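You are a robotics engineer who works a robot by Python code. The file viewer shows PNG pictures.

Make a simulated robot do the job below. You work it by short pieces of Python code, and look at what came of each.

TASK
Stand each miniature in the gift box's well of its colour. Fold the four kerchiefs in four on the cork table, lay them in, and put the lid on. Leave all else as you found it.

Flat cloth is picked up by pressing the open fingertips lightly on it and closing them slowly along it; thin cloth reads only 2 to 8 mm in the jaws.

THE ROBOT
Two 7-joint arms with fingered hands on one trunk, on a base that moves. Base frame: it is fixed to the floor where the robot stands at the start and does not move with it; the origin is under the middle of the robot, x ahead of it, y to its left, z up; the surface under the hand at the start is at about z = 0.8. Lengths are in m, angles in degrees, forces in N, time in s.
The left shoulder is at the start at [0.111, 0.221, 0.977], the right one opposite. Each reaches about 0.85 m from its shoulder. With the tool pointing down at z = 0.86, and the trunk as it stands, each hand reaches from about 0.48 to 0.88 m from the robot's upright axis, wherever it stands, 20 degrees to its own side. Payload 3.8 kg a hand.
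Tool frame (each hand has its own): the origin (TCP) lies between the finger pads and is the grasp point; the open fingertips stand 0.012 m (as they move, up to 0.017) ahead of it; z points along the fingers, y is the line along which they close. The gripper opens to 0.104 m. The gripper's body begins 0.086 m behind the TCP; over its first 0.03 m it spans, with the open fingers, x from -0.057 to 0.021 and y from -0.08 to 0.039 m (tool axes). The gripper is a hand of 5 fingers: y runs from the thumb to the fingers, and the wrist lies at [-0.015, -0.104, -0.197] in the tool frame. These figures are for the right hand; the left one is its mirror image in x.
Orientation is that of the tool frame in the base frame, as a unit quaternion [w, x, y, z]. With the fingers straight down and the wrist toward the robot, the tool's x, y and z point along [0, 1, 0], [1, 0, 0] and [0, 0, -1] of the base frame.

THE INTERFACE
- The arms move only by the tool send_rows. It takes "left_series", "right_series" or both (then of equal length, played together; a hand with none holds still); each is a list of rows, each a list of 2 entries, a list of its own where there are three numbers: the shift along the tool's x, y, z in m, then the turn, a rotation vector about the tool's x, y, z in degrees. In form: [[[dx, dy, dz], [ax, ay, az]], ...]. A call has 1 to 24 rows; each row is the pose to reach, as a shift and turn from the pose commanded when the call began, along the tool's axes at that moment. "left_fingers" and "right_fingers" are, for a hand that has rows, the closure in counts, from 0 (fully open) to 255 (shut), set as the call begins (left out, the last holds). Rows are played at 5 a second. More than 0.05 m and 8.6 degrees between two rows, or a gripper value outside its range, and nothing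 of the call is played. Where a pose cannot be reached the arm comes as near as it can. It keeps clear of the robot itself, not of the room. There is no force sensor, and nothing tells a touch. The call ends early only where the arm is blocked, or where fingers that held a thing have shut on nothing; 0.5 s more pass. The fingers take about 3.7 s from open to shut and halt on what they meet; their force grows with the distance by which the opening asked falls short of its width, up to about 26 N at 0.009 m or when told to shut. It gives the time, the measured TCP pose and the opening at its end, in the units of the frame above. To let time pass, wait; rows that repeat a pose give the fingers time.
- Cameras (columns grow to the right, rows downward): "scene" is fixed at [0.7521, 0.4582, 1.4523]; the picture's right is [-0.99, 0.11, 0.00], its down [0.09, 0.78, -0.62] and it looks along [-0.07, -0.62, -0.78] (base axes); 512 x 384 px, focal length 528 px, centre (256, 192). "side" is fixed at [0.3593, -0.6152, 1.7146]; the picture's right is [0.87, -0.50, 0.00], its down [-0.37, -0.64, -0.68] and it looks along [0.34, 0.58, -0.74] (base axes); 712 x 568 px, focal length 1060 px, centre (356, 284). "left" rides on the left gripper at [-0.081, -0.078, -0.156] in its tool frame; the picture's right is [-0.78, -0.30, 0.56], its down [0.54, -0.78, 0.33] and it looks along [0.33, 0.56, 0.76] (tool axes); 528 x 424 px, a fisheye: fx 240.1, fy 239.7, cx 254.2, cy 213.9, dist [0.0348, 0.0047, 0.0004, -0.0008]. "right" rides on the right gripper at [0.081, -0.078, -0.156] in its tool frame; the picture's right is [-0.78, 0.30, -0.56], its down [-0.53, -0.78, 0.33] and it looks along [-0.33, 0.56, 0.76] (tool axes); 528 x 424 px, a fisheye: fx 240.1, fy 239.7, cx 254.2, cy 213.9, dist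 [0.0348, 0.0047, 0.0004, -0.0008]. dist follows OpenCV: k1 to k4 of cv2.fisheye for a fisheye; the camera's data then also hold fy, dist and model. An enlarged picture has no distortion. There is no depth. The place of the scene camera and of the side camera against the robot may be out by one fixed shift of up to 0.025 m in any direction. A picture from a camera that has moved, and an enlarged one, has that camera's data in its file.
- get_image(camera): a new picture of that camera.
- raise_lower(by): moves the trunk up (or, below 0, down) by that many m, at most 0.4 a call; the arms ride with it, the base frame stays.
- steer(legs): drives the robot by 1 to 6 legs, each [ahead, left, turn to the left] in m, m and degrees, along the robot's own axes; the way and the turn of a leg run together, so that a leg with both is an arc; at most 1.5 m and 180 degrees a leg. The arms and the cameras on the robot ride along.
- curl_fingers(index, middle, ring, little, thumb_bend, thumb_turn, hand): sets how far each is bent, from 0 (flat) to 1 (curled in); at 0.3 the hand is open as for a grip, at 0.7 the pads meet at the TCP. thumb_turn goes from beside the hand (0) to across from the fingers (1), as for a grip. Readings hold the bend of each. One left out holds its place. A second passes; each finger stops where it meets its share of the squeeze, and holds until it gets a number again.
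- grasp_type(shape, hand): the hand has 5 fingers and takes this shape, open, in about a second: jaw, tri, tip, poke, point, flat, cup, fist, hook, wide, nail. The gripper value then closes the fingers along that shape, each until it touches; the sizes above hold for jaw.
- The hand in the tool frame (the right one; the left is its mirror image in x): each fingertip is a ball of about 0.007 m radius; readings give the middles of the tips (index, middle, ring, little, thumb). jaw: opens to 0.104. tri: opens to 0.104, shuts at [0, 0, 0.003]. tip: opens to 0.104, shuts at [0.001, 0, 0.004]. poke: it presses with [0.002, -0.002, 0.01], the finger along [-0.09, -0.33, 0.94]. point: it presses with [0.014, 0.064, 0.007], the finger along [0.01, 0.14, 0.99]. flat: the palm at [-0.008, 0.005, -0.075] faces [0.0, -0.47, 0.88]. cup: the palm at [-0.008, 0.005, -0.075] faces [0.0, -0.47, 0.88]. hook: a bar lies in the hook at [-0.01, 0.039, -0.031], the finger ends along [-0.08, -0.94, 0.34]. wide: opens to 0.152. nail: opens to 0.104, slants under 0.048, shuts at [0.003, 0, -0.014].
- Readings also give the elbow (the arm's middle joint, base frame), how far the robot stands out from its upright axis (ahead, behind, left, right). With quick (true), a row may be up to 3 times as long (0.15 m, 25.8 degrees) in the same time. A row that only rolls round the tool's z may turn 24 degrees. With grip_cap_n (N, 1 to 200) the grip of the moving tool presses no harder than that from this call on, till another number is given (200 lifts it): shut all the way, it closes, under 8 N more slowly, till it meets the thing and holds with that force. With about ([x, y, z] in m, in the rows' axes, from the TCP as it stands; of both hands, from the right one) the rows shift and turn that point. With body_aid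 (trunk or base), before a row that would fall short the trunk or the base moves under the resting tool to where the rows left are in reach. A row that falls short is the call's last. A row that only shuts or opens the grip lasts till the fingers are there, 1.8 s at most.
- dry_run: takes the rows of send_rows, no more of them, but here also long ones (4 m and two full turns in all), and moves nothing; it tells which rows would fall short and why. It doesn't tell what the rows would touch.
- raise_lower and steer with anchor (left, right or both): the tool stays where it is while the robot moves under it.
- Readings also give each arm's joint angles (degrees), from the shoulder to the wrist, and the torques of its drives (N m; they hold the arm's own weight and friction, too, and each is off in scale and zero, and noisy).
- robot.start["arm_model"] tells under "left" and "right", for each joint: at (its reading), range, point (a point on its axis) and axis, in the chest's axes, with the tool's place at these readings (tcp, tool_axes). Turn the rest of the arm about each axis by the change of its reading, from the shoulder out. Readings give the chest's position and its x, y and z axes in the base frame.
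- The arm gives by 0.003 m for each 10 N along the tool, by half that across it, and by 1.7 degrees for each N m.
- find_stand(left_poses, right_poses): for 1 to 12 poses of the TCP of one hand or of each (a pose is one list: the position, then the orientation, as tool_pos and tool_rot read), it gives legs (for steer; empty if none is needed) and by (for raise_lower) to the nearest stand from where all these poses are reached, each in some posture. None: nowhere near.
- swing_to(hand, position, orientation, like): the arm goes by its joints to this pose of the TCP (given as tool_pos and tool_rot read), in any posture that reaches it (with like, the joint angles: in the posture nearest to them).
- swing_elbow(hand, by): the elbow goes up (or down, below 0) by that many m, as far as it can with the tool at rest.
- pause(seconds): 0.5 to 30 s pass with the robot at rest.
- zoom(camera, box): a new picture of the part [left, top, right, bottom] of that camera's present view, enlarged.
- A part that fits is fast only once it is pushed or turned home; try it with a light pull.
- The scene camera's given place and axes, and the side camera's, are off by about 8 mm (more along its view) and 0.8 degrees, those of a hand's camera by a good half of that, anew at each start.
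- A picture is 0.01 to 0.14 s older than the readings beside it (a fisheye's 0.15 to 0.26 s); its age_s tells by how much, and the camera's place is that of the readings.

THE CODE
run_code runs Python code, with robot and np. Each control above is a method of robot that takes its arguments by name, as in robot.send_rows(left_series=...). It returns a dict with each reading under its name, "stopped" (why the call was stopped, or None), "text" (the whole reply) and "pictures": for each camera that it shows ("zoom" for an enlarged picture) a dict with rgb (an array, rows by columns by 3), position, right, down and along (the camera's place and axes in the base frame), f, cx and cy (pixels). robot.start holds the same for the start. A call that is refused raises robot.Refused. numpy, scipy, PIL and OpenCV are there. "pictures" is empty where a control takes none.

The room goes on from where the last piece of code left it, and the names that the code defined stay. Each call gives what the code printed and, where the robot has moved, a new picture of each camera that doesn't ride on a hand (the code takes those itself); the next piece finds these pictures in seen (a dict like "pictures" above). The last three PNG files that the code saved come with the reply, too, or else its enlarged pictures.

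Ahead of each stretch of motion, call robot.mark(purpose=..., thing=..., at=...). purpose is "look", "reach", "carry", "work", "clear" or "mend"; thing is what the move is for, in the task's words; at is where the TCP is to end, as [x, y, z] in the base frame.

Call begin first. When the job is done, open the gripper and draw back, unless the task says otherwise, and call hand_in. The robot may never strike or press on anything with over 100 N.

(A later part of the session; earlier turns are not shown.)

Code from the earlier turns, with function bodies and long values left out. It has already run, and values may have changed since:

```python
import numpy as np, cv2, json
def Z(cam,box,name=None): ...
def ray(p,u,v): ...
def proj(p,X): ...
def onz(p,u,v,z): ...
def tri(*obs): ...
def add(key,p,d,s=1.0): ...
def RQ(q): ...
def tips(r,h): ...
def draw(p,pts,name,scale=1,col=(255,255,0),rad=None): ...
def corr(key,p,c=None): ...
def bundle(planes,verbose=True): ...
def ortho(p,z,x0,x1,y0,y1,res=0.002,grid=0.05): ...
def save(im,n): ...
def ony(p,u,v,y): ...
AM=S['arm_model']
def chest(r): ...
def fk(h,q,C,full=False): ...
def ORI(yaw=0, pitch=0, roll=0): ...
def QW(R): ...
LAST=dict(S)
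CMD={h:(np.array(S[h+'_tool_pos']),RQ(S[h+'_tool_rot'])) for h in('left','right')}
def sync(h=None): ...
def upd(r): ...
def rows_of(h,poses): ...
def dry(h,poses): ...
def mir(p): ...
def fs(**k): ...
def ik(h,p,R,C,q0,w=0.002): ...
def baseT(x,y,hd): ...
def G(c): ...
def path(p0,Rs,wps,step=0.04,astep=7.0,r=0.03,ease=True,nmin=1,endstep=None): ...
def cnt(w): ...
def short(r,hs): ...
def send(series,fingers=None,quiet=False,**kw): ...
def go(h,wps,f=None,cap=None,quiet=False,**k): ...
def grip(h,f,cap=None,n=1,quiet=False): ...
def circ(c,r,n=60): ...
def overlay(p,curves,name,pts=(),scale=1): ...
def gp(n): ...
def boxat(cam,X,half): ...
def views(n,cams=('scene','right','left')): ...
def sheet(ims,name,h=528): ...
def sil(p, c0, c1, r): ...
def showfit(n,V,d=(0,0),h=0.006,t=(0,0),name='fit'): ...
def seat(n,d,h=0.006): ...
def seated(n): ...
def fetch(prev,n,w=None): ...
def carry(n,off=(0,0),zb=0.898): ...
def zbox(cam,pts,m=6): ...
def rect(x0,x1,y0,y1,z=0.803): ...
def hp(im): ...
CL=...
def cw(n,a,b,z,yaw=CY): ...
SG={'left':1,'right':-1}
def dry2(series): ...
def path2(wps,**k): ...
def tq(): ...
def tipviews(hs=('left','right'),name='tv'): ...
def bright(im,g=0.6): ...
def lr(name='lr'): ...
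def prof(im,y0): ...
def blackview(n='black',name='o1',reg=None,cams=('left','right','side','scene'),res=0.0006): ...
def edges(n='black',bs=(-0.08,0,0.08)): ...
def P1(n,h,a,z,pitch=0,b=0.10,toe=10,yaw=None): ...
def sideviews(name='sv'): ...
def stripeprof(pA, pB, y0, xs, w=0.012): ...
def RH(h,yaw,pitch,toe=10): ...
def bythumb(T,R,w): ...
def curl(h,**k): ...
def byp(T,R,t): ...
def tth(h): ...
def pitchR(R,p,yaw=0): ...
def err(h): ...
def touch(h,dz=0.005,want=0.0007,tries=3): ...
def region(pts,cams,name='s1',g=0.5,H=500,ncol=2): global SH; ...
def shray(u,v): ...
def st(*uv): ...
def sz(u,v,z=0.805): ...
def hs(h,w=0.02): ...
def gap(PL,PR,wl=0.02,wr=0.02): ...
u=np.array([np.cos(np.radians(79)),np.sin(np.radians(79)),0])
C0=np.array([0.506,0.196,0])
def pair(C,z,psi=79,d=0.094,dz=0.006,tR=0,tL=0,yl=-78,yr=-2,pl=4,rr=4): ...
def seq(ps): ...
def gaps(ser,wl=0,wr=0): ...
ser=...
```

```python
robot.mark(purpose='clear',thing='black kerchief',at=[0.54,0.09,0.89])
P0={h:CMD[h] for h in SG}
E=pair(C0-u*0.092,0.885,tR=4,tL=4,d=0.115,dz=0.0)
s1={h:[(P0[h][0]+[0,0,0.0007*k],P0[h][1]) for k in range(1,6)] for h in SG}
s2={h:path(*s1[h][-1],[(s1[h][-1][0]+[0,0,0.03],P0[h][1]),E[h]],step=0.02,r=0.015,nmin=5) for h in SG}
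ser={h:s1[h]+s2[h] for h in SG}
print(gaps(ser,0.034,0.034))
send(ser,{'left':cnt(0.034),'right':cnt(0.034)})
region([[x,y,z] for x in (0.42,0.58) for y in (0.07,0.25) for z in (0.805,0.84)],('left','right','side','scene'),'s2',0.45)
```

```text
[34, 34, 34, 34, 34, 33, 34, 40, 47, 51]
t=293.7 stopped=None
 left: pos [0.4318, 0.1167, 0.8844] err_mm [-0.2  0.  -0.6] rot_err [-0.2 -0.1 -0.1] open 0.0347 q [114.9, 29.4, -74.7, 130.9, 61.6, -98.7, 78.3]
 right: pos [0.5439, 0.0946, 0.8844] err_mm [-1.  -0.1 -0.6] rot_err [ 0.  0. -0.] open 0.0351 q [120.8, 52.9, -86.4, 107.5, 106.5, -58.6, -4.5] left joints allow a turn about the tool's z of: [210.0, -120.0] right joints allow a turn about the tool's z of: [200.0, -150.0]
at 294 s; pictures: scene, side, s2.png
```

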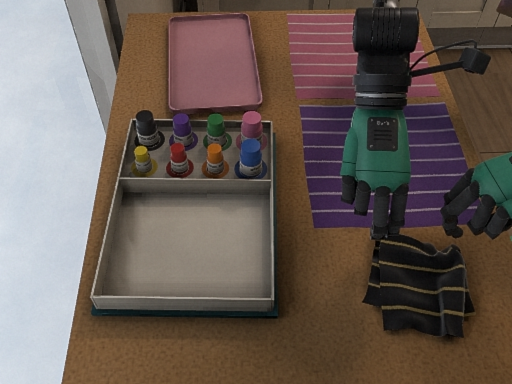

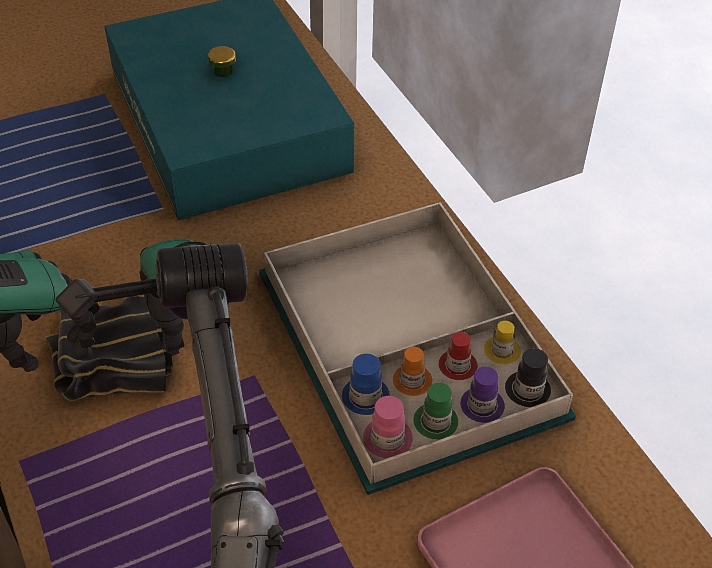

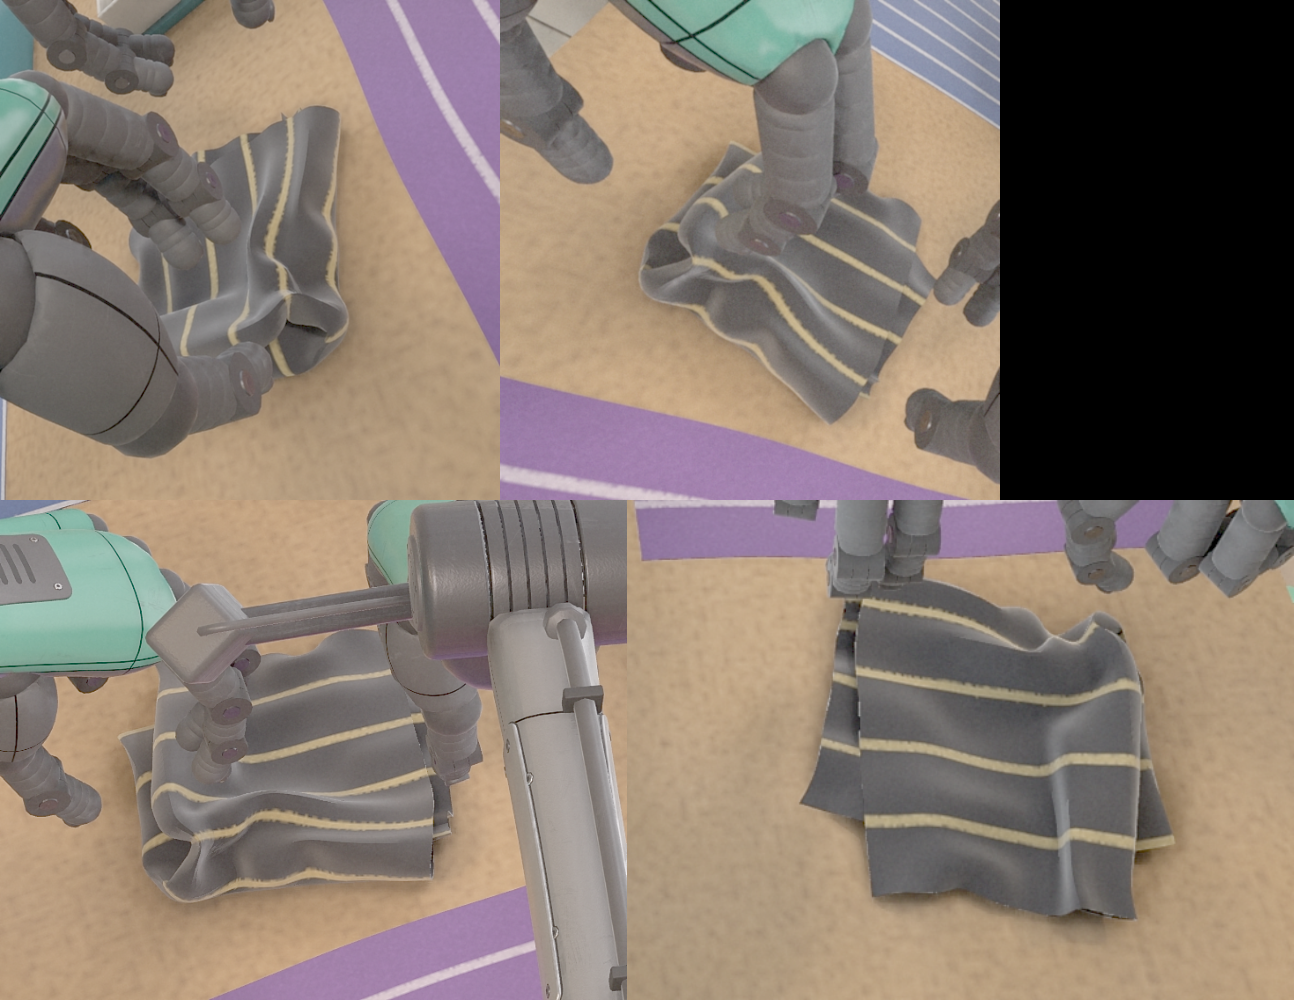

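```python
bx,by,bh=LAST['robot x, y, heading'];print(bx,by,bh,LAST['chest position'],LAST['chest axes'],LAST['stands out'])
CB=np.linalg.inv(baseT(bx,by,bh))@chest(LAST)
def chk(ps,hd,xy=(0.002,0.003),q0=None,verbose=False):
    C=baseT(xy[0],xy[1],hd)@CB;out=[]
    for h in SG:
        if h not in ps[0]: continue
        q=np.array(LAST[h+'_joint angles'],float) if q0 is None else q0[h];lo,hi=np.array(AM[h]['range']).T;worst=(999,);E=0;qs=[]
        for P in ps:
            q,e,a=ik(h,P[h][0],P[h][1],C,q);m=np.minimum(q-lo,hi-q);E=max(E,e*1000+a*2);qs.append(q)
            if m.min()<worst[0]: worst=(round(m.min()),'j%d'%(m.argmin()+1))
        out.append(f"{h[0]}: err {E:.1f} margin {worst} elbow {min(x[3] for x in qs):.0f}-{max(x[3] for x in qs):.0f}")
        if verbose: print(h,np.round(qs).astype(int))
    return ' | '.join(out)
def pairL(C,z,psi,d=0.094,dz=0.006,tF=0,tM=0,ym=78,yf=2,pl=4,rr=4):
    # mirror: left hand at F (far), right hand at M; psi = finger direction of the F hand
    u=np.array([np.cos(np.radians(psi)),np.sin(np.radians(psi)),0]);v=np.array([-u[1],u[0],0]);C=np.r_[C[:2],z]
    return {'right':(C-v*d/2+[0,0,dz],pitchR(ORI(psi+ym,pl,0),tM,psi)),'left':(C+v*d/2,pitchR(ORI(psi+yf,0,-rr),tF,psi))}
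def fold2(C,psi,L=False):
    u=np.array([np.cos(np.radians(psi)),np.sin(np.radians(psi)),0]);C=np.r_[C[:2],0]
    f=(lambda c,z,t:pairL(c,z,psi,tF=t,tM=t)) if L else (lambda c,z,t:pair(c,z,psi,tR=t,tL=t))
    return [f(C,0.815,0),f(C+u*0.055,0.94,0),f(C-u*0.02,0.885,18),f(C-u*0.09,0.825,14)]
def fold1(n,x0=None):
    return [{h:P1(n,h,a,z,p,0.105,8) for h in SG} for a,z,p in [(0.014,0.815,-2),(0.10,0.935,0),(-0.015,0.836,13),(-0.035,0.822,14)]]
for n,hds in [('purple',(-15,-8,0)),('pink',(-40,-30,-20)),('blue',(25,32,40))]:
    for hd in hds:
        c=cw(n,0.02,0,0)
        print(n,hd,'f1',chk(fold1(n),hd));print('     R',chk(fold2(c,85.6),hd));print('     L',chk(fold2(c,-94.4,True),hd))
```

```text
0.002 0.0026 17.0 [0.0702, 0.0216, 0.9932] [[0.8933, 0.2753, -0.3553], [-0.2945, 0.9557, -0.0001], [0.3395, 0.1047, 0.9347]] [0.61, 0.35, 0.41, 0.5]
purple -15 f1 l: err 63.5 margin (1, 'j4') elbow 116-143 | r: err 6.3 margin (1, 'j4') elbow 99-143
     R l: err 0.0 margin (1, 'j6') elbow 106-132 | r: err 0.0 margin (30, 'j2') elbow 65-81
     L l: err 0.0 margin (26, 'j6') elbow 87-104 | r: err 0.0 margin (6, 'j6') elbow 99-123
purple -8 f1 l: err 37.9 margin (1, 'j4') elbow 109-143 | r: err 33.5 margin (1, 'j4') elbow 106-143
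     R l: err 0.0 margin (1, 'j6') elbow 99-126 | r: err 0.0 margin (36, 'j5') elbow 75-89
     L l: err 0.0 margin (26, 'j6') elbow 78-97 | r: err 0.0 margin (2, 'j6') elbow 106-129
purple 0 f1 l: err 7.8 margin (1, 'j4') elbow 101-143 | r: err 63.1 margin (1, 'j4') elbow 113-143
     R l: err 0.0 margin (1, 'j6') elbow 92-120 | r: err 0.0 margin (33, 'j5') elbow 86-97
     L l: err 0.0 margin (25, 'j2') elbow 67-88 | r: err 0.0 margin (1, 'j6') elbow 113-136
pink -40 f1 l: err 0.0 margin (1, 'j6') elbow 106-134 | r: err 0.0 margin (32, 'j4') elbow 54-112
     R l: err 0.0 margin (1, 'j6') elbow 55-106 | r: err 54.0 margin (4, 'j2') elbow 11-11
     L l: err 0.0 margin (34, 'j4') elbow 71-110 | r: err 0.0 margin (28, 'j6') elbow 105-115
pink -30 f1 l: err 0.0 margin (1, 'j6') elbow 96-125 | r: err 0.0 margin (23, 'j4') elbow 71-121
     R l: err 30.5 margin (1, 'j6') elbow 52-95 | r: err 20.0 margin (5, 'j6') elbow 11-44
     L l: err 0.0 margin (28, 'j2') elbow 54-101 | r: err 0.0 margin (19, 'j4') elbow 115-125
pink -20 f1 l: err 0.0 margin (5, 'j6') elbow 85-116 | r: err 0.0 margin (15, 'j4') elbow 83-129
     R l: err 84.8 margin (1, 'j6') elbow 62-85 | r: err 0.0 margin (10, 'j6') elbow 34-64
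     L l: err 0.1 margin (3, 'j2') elbow 22-90 | r: err 0.0 margin (10, 'j4') elbow 123-134
blue 25 f1 l: err 91.9 margin (1, 'j4') elbow 3-54 | r: err 0.0 margin (10, 'j2') elbow 36-75
     R l: err 0.0 margin (26, 'j4') elbow 86-118 | r: err 85.3 margin (1, 'j2') elbow 11-65
     L l: err 132.3 margin (1, 'j6') elbow 11-11 | r: err 186.7 margin (1, 'j2') elbow 44-48
blue 32 f1 l: err 74.5 margin (1, 'j4') elbow 3-40 | r: err 0.0 margin (19, 'j6') elbow 55-84
     R l: err 0.0 margin (33, 'j4') elbow 79-111 | r: err 81.7 margin (1, 'j4') elbow 3-11
     L l: err 152.8 margin (3, 'j6') elbow 11-11 | r: err 150.4 margin (1, 'j2') elbow 35-39
blue 40 f1 l: err 72.6 margin (1, 'j4') elbow 3-11 | r: err 0.0 margin (13, 'j6') elbow 69-94
     R l: err 0.0 margin (41, 'j6') elbow 68-103 | r: err 108.7 margin (1, 'j4') elbow 3-44
     L l: err 178.2 margin (7, 'j6') elbow 11-11 | r: err 111.7 margin (1, 'j2') elbow 27-53
at 294 s; pictures: none, as the robot has not moved
```

```python
def fold1(n,a1=0.10,db=0,pe=14):
    out=[]
    for a,z,p,d in [(0.014,0.815,-2,0),(a1,0.935,0,db),(a1-0.115,0.836,pe-1,db),(a1-0.135,0.822,pe,db)]:
        out.append({h:(lambda P:(P[0]+cw(n,0,d,0)-cw(n,0,0,0),P[1]))(P1(n,h,a,z,p,0.105,8)) for h in SG})
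    return out
for xy,hd in [((0.002,0.003),-8),((-0.015,0.003),-8),((-0.03,0.003),-8),((-0.03,0.003),-4),((-0.03,-0.03),-4)]:
    for a1,pe in [(0.10,10),(0.125,10)]:
        c=cw('purple',a1-0.075,0,0)
        print(xy,hd,a1,'f1',chk(fold1('purple',a1,0,pe),hd,xy));print('     R',chk(fold2(c,85.6),hd,xy));print('     L',chk(fold2(c,-94.4,True),hd,xy))
```

```text
(0.002, 0.003) -8 0.1 f1 l: err 27.6 margin (1, 'j4') elbow 109-143 | r: err 22.1 margin (1, 'j4') elbow 106-143
     R l: err 0.0 margin (1, 'j6') elbow 99-126 | r: err 0.0 margin (36, 'j5') elbow 74-88
     L l: err 0.0 margin (26, 'j6') elbow 77-96 | r: err 0.0 margin (3, 'j6') elbow 105-128
(0.002, 0.003) -8 0.125 f1 l: err 8.5 margin (1, 'j4') elbow 104-143 | r: err 0.8 margin (1, 'j4') elbow 100-143
     R l: err 0.0 margin (1, 'j6') elbow 95-122 | r: err 0.0 margin (35, 'j6') elbow 65-80
     L l: err 0.0 margin (25, 'j6') elbow 69-89 | r: err 0.0 margin (5, 'j6') elbow 101-124
(-0.015, 0.003) -8 0.1 f1 l: err 15.3 margin (1, 'j4') elbow 106-143 | r: err 7.5 margin (1, 'j4') elbow 102-143
     R l: err 0.0 margin (1, 'j6') elbow 97-123 | r: err 0.0 margin (36, 'j6') elbow 68-83
     L l: err 0.0 margin (25, 'j6') elbow 72-91 | r: err 0.0 margin (4, 'j6') elbow 102-125
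(-0.015, 0.003) -8 0.125 f1 l: err 0.0 margin (2, 'j4') elbow 100-142 | r: err 0.0 margin (4, 'j4') elbow 96-140
     R l: err 0.0 margin (1, 'j6') elbow 93-119 | r: err 0.0 margin (34, 'j6') elbow 58-74
     L l: err 0.0 margin (24, 'j6') elbow 63-84 | r: err 0.0 margin (6, 'j6') elbow 98-121
(-0.03, 0.003) -8 0.1 f1 l: err 4.0 margin (1, 'j4') elbow 102-143 | r: err 0.0 margin (2, 'j4') elbow 98-142
     R l: err 0.0 margin (1, 'j6') elbow 95-121 | r: err 0.0 margin (35, 'j6') elbow 62-78
     L l: err 0.0 margin (24, 'j6') elbow 67-87 | r: err 0.0 margin (5, 'j6') elbow 100-122
(-0.03, 0.003) -8 0.125 f1 l: err 0.0 margin (5, 'j4') elbow 96-139 | r: err 0.0 margin (7, 'j4') elbow 92-137
     R l: err 0.0 margin (1, 'j6') elbow 91-117 | r: err 0.0 margin (32, 'j2') elbow 51-69
     L l: err 0.0 margin (24, 'j6') elbow 57-79 | r: err 0.0 margin (7, 'j6') elbow 95-118
(-0.03, 0.003) -4 0.1 f1 l: err 0.0 margin (4, 'j4') elbow 98-140 | r: err 9.5 margin (1, 'j4') elbow 102-143
     R l: err 0.0 margin (1, 'j6') elbow 90-118 | r: err 0.0 margin (35, 'j5') elbow 69-83
     L l: err 0.0 margin (24, 'j6') elbow 60-82 | r: err 0.0 margin (3, 'j6') elbow 104-126
(-0.03, 0.003) -4 0.125 f1 l: err 0.0 margin (8, 'j4') elbow 92-136 | r: err 0.0 margin (4, 'j4') elbow 96-140
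     R l: err 0.0 margin (1, 'j6') elbow 86-113 | r: err 0.0 margin (33, 'j6') elbow 59-74
     L l: err 0.0 margin (23, 'j2') elbow 49-74 | r: err 0.0 margin (5, 'j6') elbow 99-122
(-0.03, -0.03) -4 0.1 f1 l: err 2.1 margin (1, 'j4') elbow 101-143 | r: err 2.8 margin (1, 'j4') elbow 101-143
     R l: err 0.0 margin (1, 'j6') elbow 98-123 | r: err 0.0 margin (37, 'j6') elbow 66-84
     L l: err 0.0 margin (23, 'j6') elbow 66-83 | r: err 0.0 margin (3, 'j6') elbow 97-122
(-0.03, -0.03) -4 0.125 f1 l: err 0.0 margin (5, 'j4') elbow 95-139 | r: err 0.0 margin (5, 'j4') elbow 95-139
     R l: err 0.0 margin (1, 'j6') elbow 94-118 | r: err 0.0 margin (35, 'j6') elbow 56-76
     L l: err 0.0 margin (22, 'j6') elbow 55-74 | r: err 0.0 margin (5, 'j6') elbow 93-118
at 294 s; pictures: none, as the robot has not moved
```

```python
robot.mark(purpose='reach',thing='purple kerchief',at=[0.49,-0.17,0.82])
r=upd(robot.steer(legs=[[-0.022,0.002,-25]]));sync()
print(r['stopped'],r['t'],r['robot x, y, heading'],r['left_tool_pos'],r['right_tool_pos'])
blackview('purple','o1')
```

```text
None 295.4 [-0.0221, -0.0004, -8.1] [0.4194, -0.078, 0.8844] [0.5102, -0.1454, 0.8839]
at 295 s; pictures: scene, side, o1.png
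```

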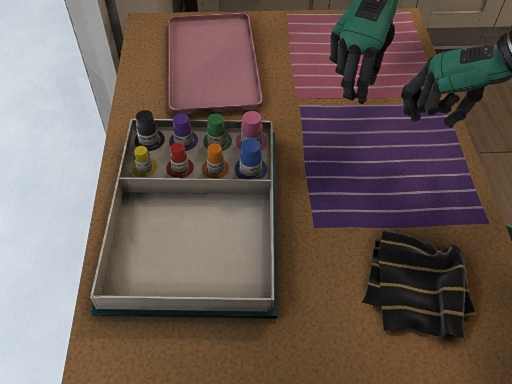

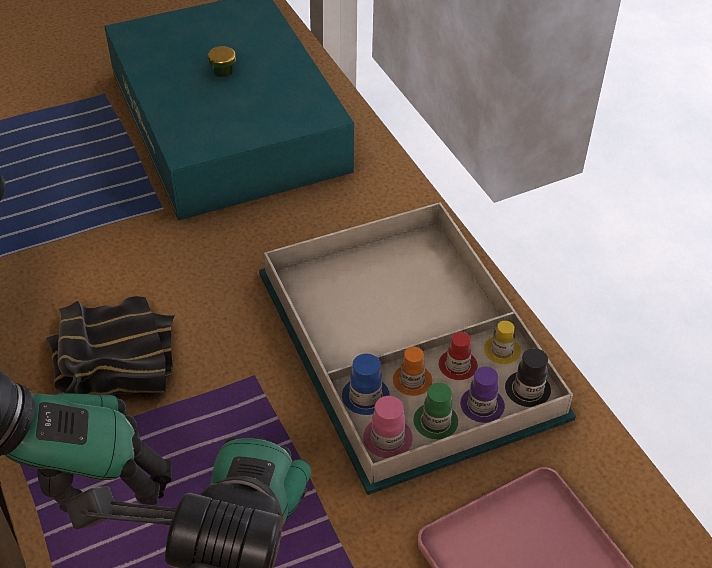

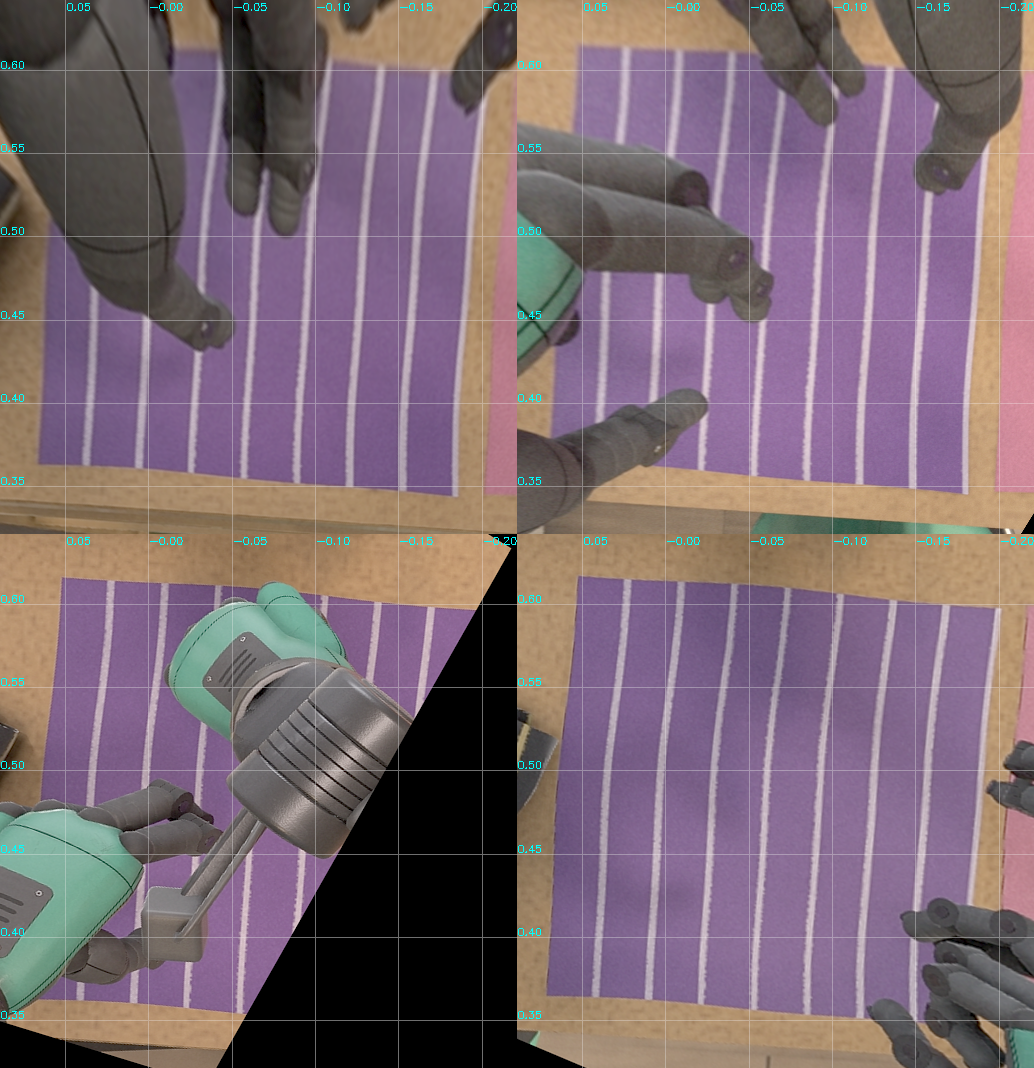

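```python
CL['purple']=(0.4805,-0.066)
ZC={'left':0.8172,'right':0.8155}
def hover1(n,a=0.014,pitch=-2.5,dz=0.004): return {h:P1(n,h,a,ZC[h]+dz,pitch,0.105,8) for h in SG}
H=hover1('purple')
ser=path2({h:[(H[h][0]+[0,0,0.03],H[h][1]),H[h]] for h in SG},step=0.028,astep=7,r=0.03)
print(gaps(ser,0.05,0.05),[l for l in dry2(ser).split('\n') if 'fingertips' not in l])
def touch2(hs,dz=0.004,want=0.0006,tries=4):
    e0={h:err(h)[2] for h in hs};z={h:CMD[h][0][2]-dz for h in hs};done={};out={}
    for i in range(tries):
        todo=[h for h in hs if h not in done]
        if not todo: break
        send({h:[(np.r_[CMD[h][0][:2],z[h]],CMD[h][1])] for h in todo},quiet=True)
        for h in todo:
            pr=err(h)[2]-e0[h];print(h,'z',round(z[h],4),'press',round(pr*1000,1),'tips',np.round(tips(LAST,h)[[0,1,4],2],4))
            if pr>0.00045: done[h]=1;out[h]=z[h]+max(pr-want,0)
            else: z[h]-=0.001;out[h]=z[h]
    return out
if min(gaps(ser,0.05,0.05))>8:
    send(ser,{h:cnt(0.05) for h in SG})
    zt=touch2(list(SG));print(zt)
```

```text
[42, 39, 26, 16, 10, 7, 7, 10, 13, 13] ['every row is in reach']
at 295 s; pictures: scene, side
```

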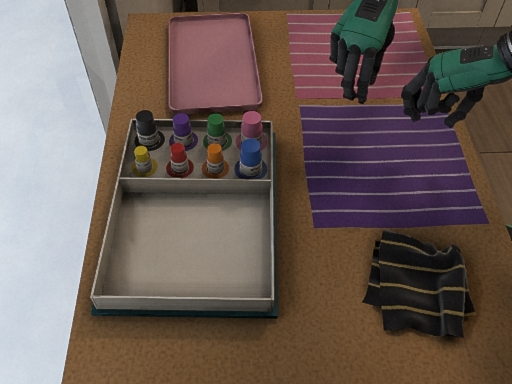

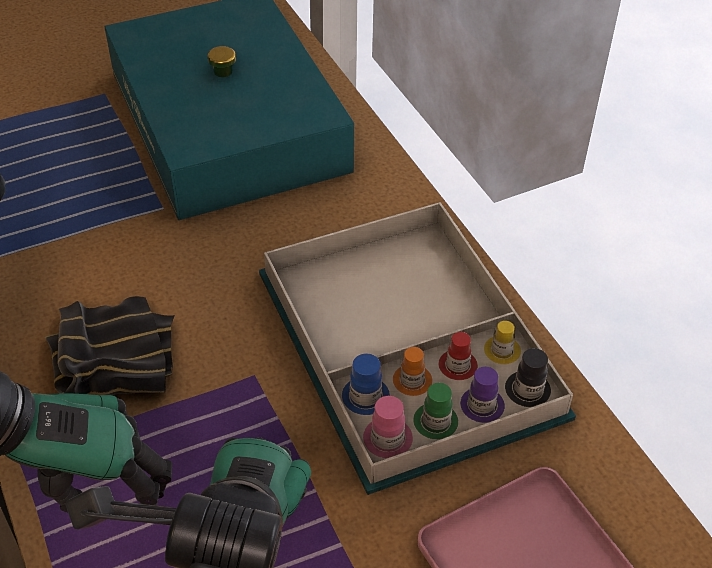

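```python
TOE=10
def hover1(n,a=0.014,pitch=-2.5,dz=0.004): return {h:P1(n,h,a,ZC[h]+dz,pitch,0.106,TOE) for h in SG}
H=hover1('purple')
ser=path2({'left':[(H['left'][0]+[-0.02,0.004,0.04],ORI(-19,0,0)),H['left']],'right':[(H['right'][0]+[0.004,-0.003,0.035],ORI(14,-2,0)),H['right']]},step=0.022,astep=7,r=0.03)
print(gaps(ser,0.05,0.05),[l for l in dry2(ser).split('\n') if 'fingertips' not in l])
if min(gaps(ser,0.05,0.05))>12:
    robot.mark(purpose='reach',thing='purple kerchief',at=H['right'][0].round(3).tolist())
    send(ser,{h:cnt(0.05) for h in SG})
    zt=touch2(list(SG));print(zt)
```

```text
[44, 45, 42, 40, 40, 42, 42, 37, 27, 22] ['every row is in reach']
t=297.9 stopped=None
 left: pos [0.502, 0.0384, 0.8214] err_mm [-0.6 -0.2  0.2] rot_err [-0.  -0.1 -0.1] open 0.0484 q [103.3, 54.1, -73.9, 128.8, 61.2, -86.3, 66.2]
 right: pos [0.4858, -0.1729, 0.8203] err_mm [-0.5 -0.1  0.8] rot_err [ 0.  -0.   0.1] open 0.0488 q [125.4, 53.7, -97.5, 125.2, 69.5, -70.4, 62.8] left joints allow a turn about the tool's z of: [220.0, -140.0] right joints allow a turn about the tool's z of: [140.0, -210.0]
left z 0.8172 press 0.3 tips [0.8125 0.8119 0.8158]
right z 0.8155 press -0.3 tips [0.8101 0.8109 0.8145]
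left z 0.8162 press 1.2 tips [0.8125 0.8117 0.8156]
right z 0.8145 press 0.2 tips [0.8097 0.8104 0.8139]
right z 0.8135 press 0.7 tips [0.8092 0.81   0.8134]
{'left': np.float64(0.8168), 'right': np.float64(0.8135999999999999)}
at 300 s; pictures: scene, side
```

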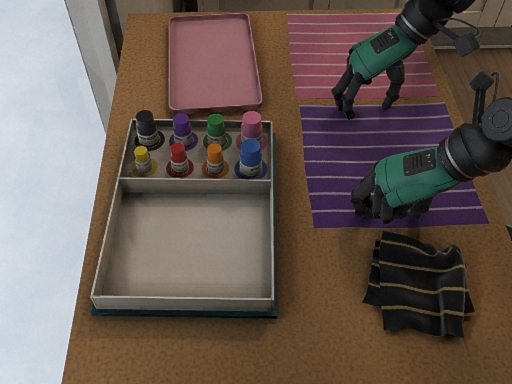

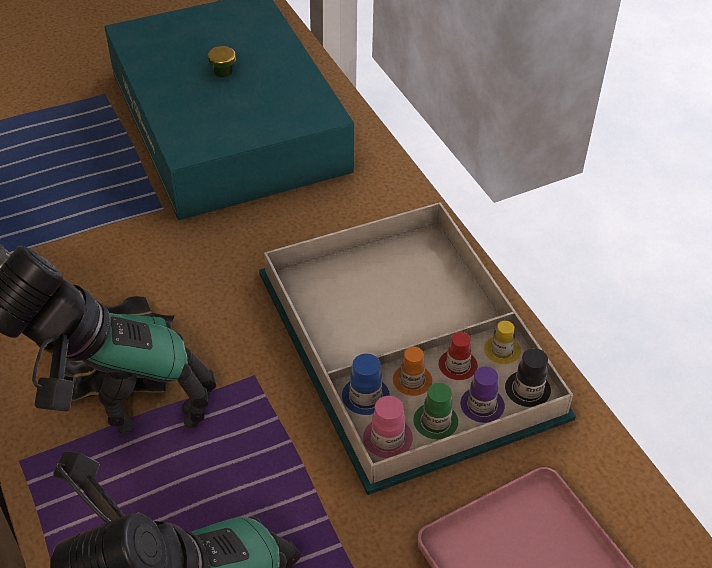

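```python
def draw(hs,shift,dz,w,n,z0=None,cap=9,extra=0,ax=None):
    ser={}
    for h in hs:
        p0,R_=CMD[h];p0=p0.copy()
        if z0: p0[2]=z0[h]
        d=R_.apply([0,-1,0]) if ax is None else np.array(ax,float);d=np.r_[d[:2],0];d/=np.linalg.norm(d)
        ser[h]=[(p0+d*shift*k/n+[0,0,dz*k/n],R_) for k in range(1,n+1)];ser[h]+=[ser[h][-1]]*extra
    r=send(ser,{h:(255 if w==0 else cnt(w)) for h in hs},quiet=True,grip_cap_n=cap)
    for h in hs: print(h,'t',r['t'],r['stopped'],'open',r[h+'_opening'],'err',np.round(err(h)*1000,1),np.round(tips(LAST,h)[[0,1,4]],4).tolist())
robot.mark(purpose='work',thing='purple kerchief',at=(CMD['right'][0]-[0.022,0,0]).round(3).tolist())
draw(list(SG),0.014,-0.0009,0.02,5,zt,ax=-cw('purple',1,0,0)+cw('purple',0,0,0))
sideviews('sv')
```

```text
left t 301.3 None open 0.023 err [-0.4  0.6  0.3] [[0.4998, 0.0286, 0.8124], [0.5044, 0.0444, 0.8127], [0.475, 0.0434, 0.8152]]
right t 301.3 None open 0.0179 err [-0.3  0.3  0.5] [[0.4816, -0.1623, 0.8093], [0.4875, -0.1785, 0.8095], [0.4623, -0.1712, 0.8125]]
at 302 s; pictures: scene, side, sv.png
```

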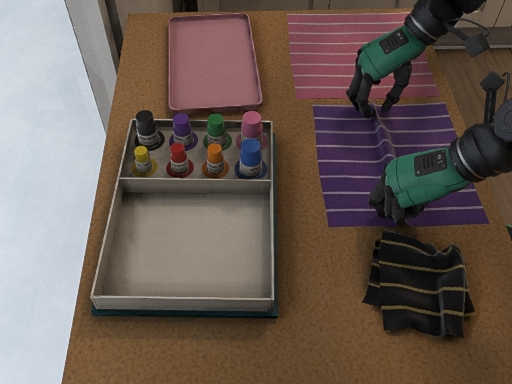

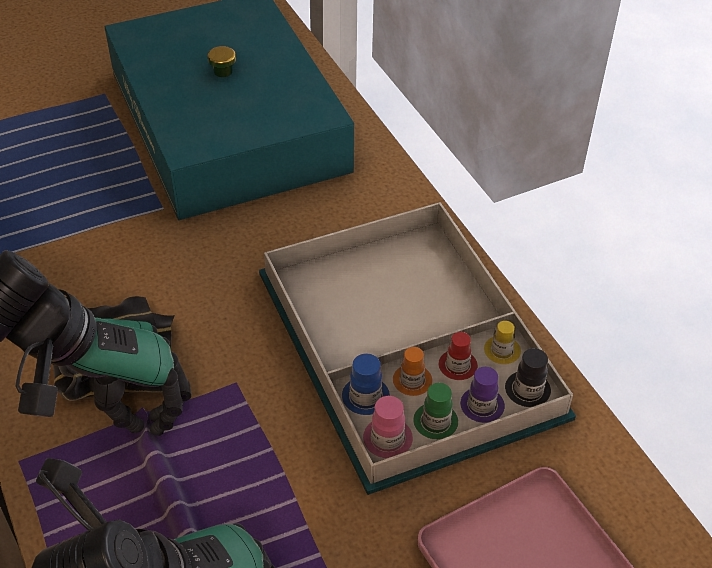

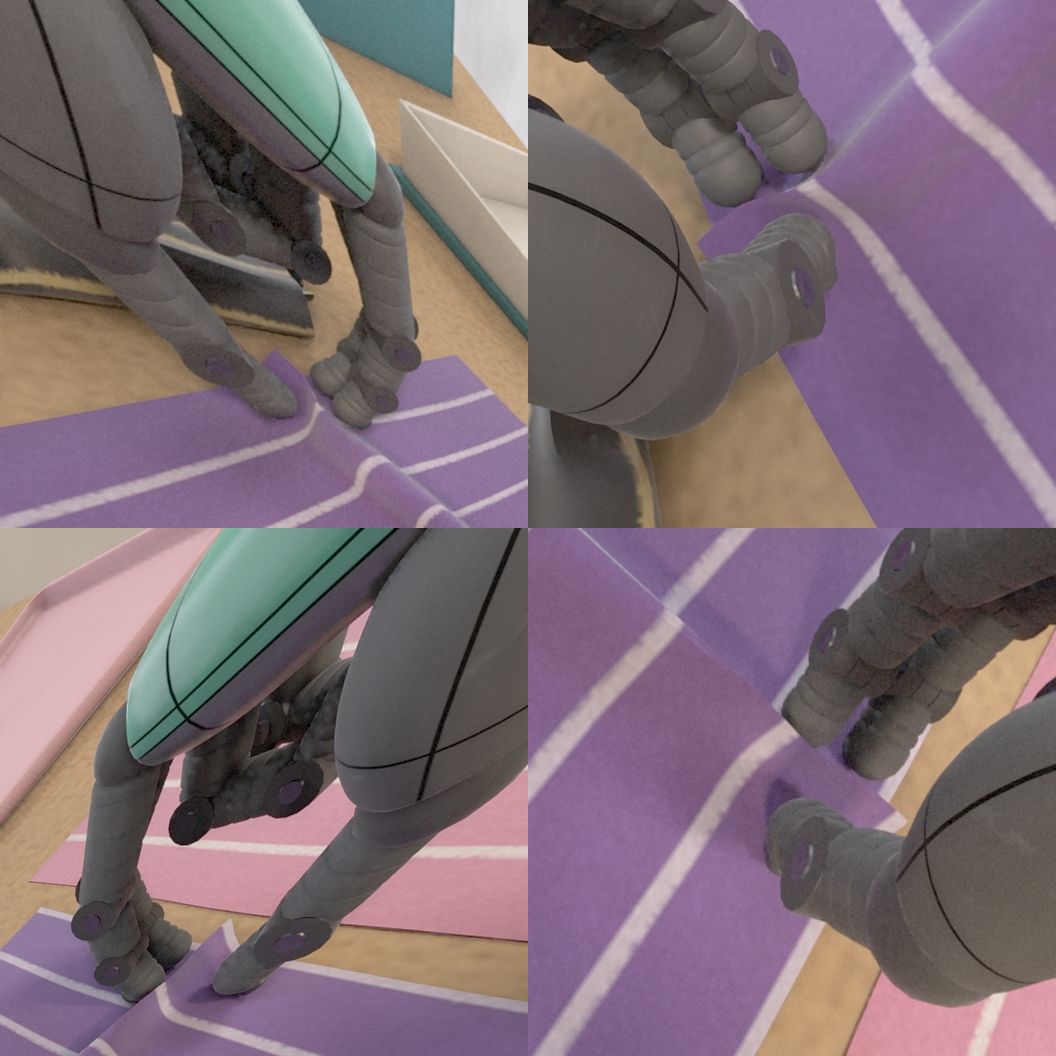

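```python
draw(list(SG),0.007,-0.0002,0,3,ax=-cw('purple',1,0,0)+cw('purple',0,0,0),extra=2)
sideviews('sv')
blackview('purple','o1',cams=('side','scene'))
```

```text
left t 303.1 None open 0.009 err [-0.2  0.4 -0.1] [[0.4866, 0.0309, 0.8123], [0.4916, 0.0474, 0.8132], [0.4752, 0.041, 0.8145]]
right t 303.1 None open 0.0 err [ 1.2 -0.4  2.3] [[0.4717, -0.1618, 0.8107], [0.4724, -0.179, 0.8097], [0.4584, -0.1723, 0.8107]]
at 303 s; pictures: scene, side, sv.png, o1.png
```

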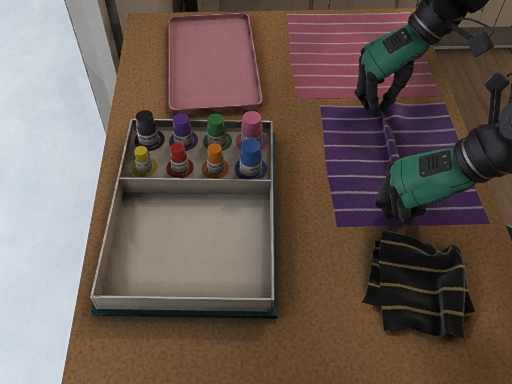

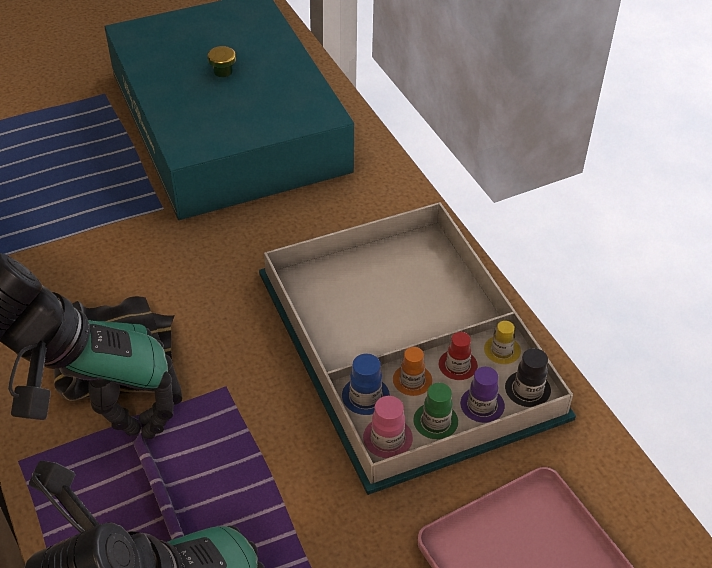

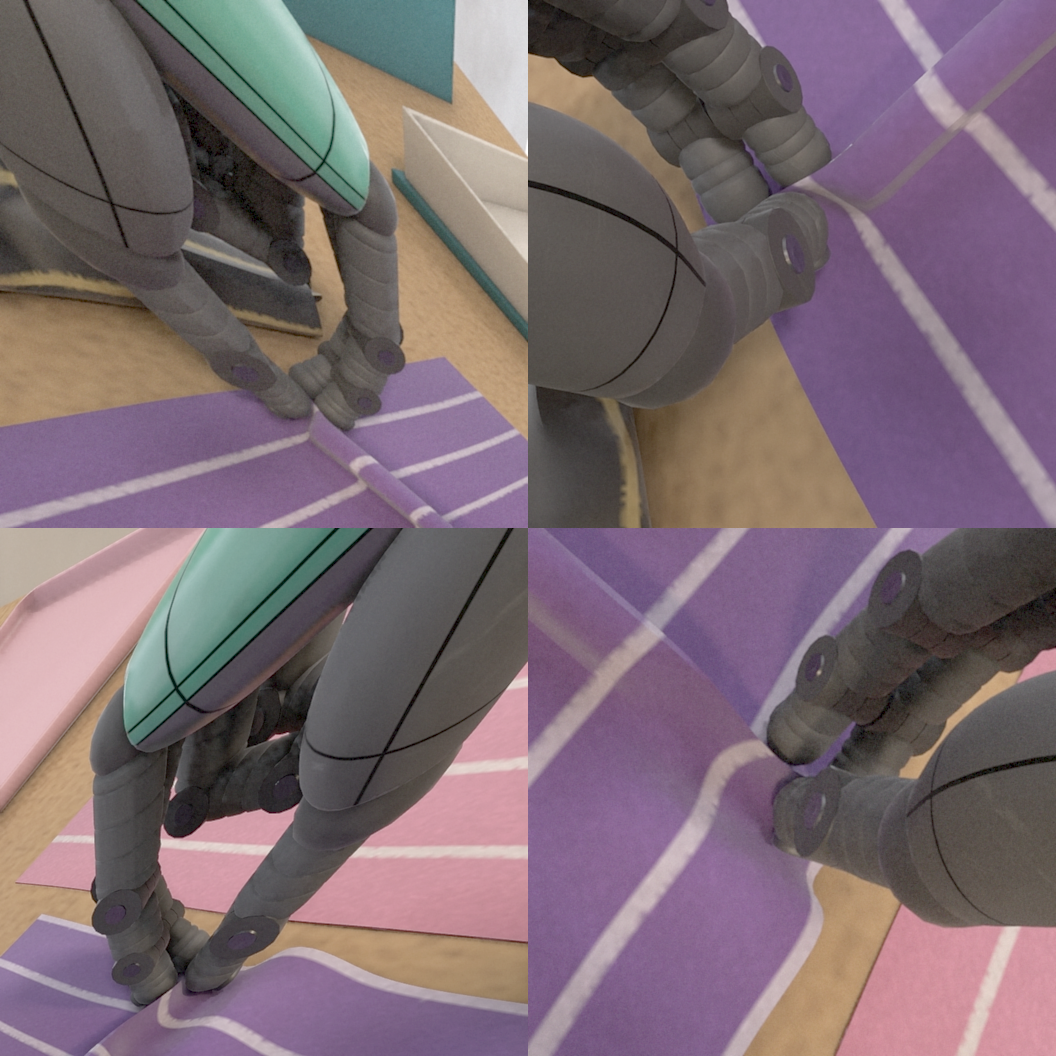

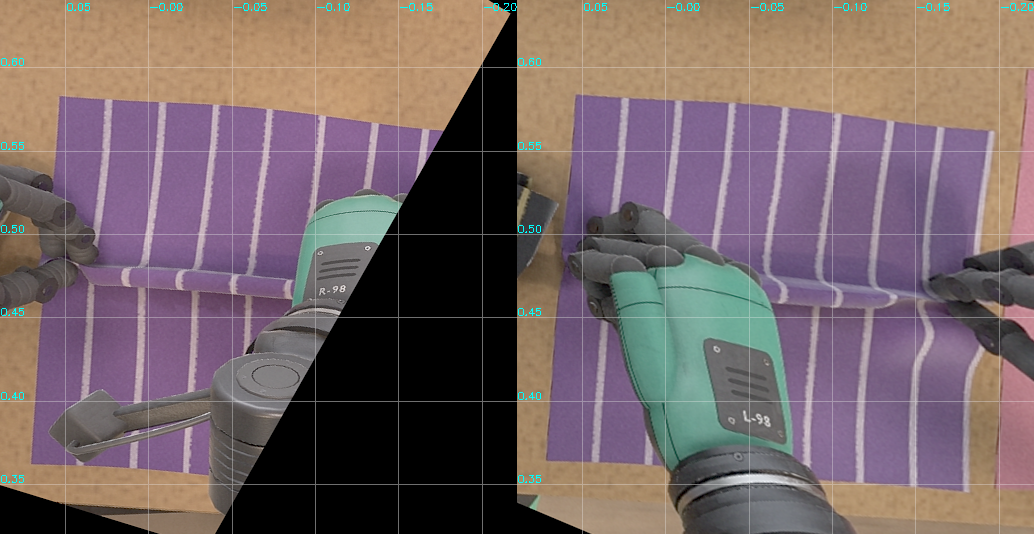

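```python
robot.mark(purpose='work',thing='purple kerchief',at=[0.6,-0.18,0.935])
ser={h:path(*CMD[h],[(CMD[h][0]+[0.004,0,0.04],P1('purple',h,0,0,0,0.106,TOE)[1])],step=0.012,nmin=5) for h in SG}
send(ser,{h:255 for h in SG},grip_cap_n=14)
sideviews('sv')
```

```text
t=304.7 stopped=None
 left: pos [0.4848, 0.0406, 0.8557] err_mm [-0.9  0.4  0. ] rot_err [ 0.1 -0.1 -0.1] open 0.0051 q [107.3, 54.9, -71.4, 132.8, 64.2, -89.9, 68.1]
 right: pos [0.4689, -0.1712, 0.853] err_mm [-0.5 -0.   0.5] rot_err [0.  0.  0.1] open 0.0 q [129.7, 55.8, -95.5, 129.4, 71.8, -73.2, 64.1] left joints allow a turn about the tool's z of: [220.0, -130.0] right joints allow a turn about the tool's z of: [140.0, -210.0]
at 305 s; pictures: scene, side, sv.png
```

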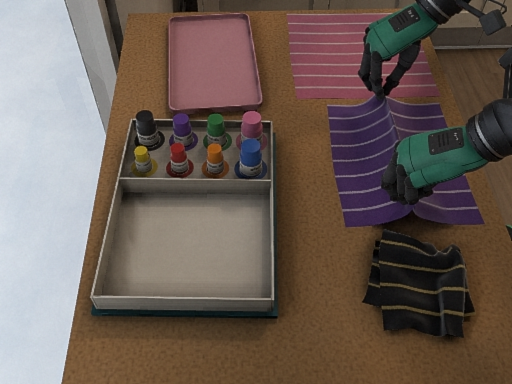

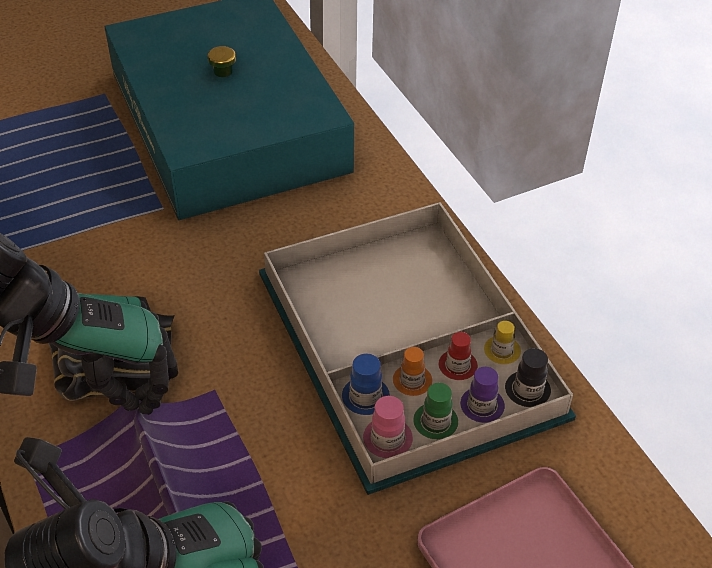

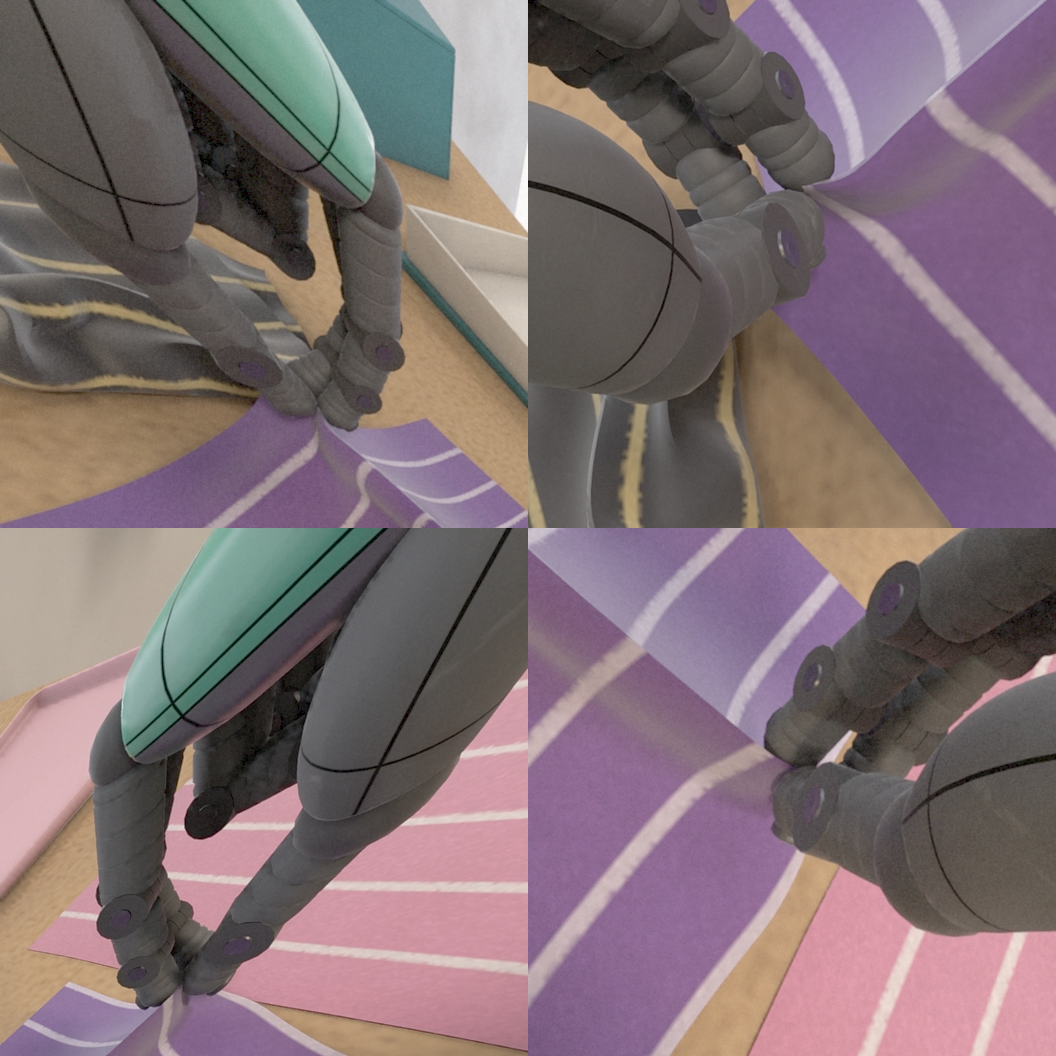

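```python
def PP(n,a,z,p,b=0.106,db=0):
    o={}
    for h in SG:
        P=P1(n,h,a,z+(0.0015 if h=='left' else 0),p,b,TOE);o[h]=(P[0]+cw(n,0,db,0)-cw(n,0,0,0),P[1])
    return o
n='purple'
ser=path2(seq([PP(n,0.03,0.90,0),PP(n,0.122,0.948,3)]),step=0.024,r=0.04)
print(gaps(ser),[l for l in dry2(ser).split('\n') if 'fingertips' not in l])
send(ser)
region([[x,y,z] for x in (0.53,0.64) for y in (-0.21,0.06) for z in (0.805,0.95)],('left','right','side','scene'),'s2',0.6)
```

```text
[22, 22, 22, 22, 22, 22, 22, 22, 22] ['every row is in reach']
t=307.1 stopped=None
 left: pos [0.6099, 0.0305, 0.9495] err_mm [-0.4  0.2  0. ] rot_err [ 0.2  0.1 -0.2] open 0.0051 q [115.7, 42.1, -68.9, 101.9, 66.8, -88.6, 49.3]
 right: pos [0.5934, -0.1807, 0.9483] err_mm [-0.6  0.3  0.3] rot_err [-0.   0.1  0.2] open 0.0 q [133.1, 40.8, -91.4, 97.2, 80.3, -72.4, 45.7] left joints allow a turn about the tool's z of: [120.0, -120.0] right joints allow a turn about the tool's z of: [120.0, -110.0]
at 308 s; pictures: scene, side, s2.png
```

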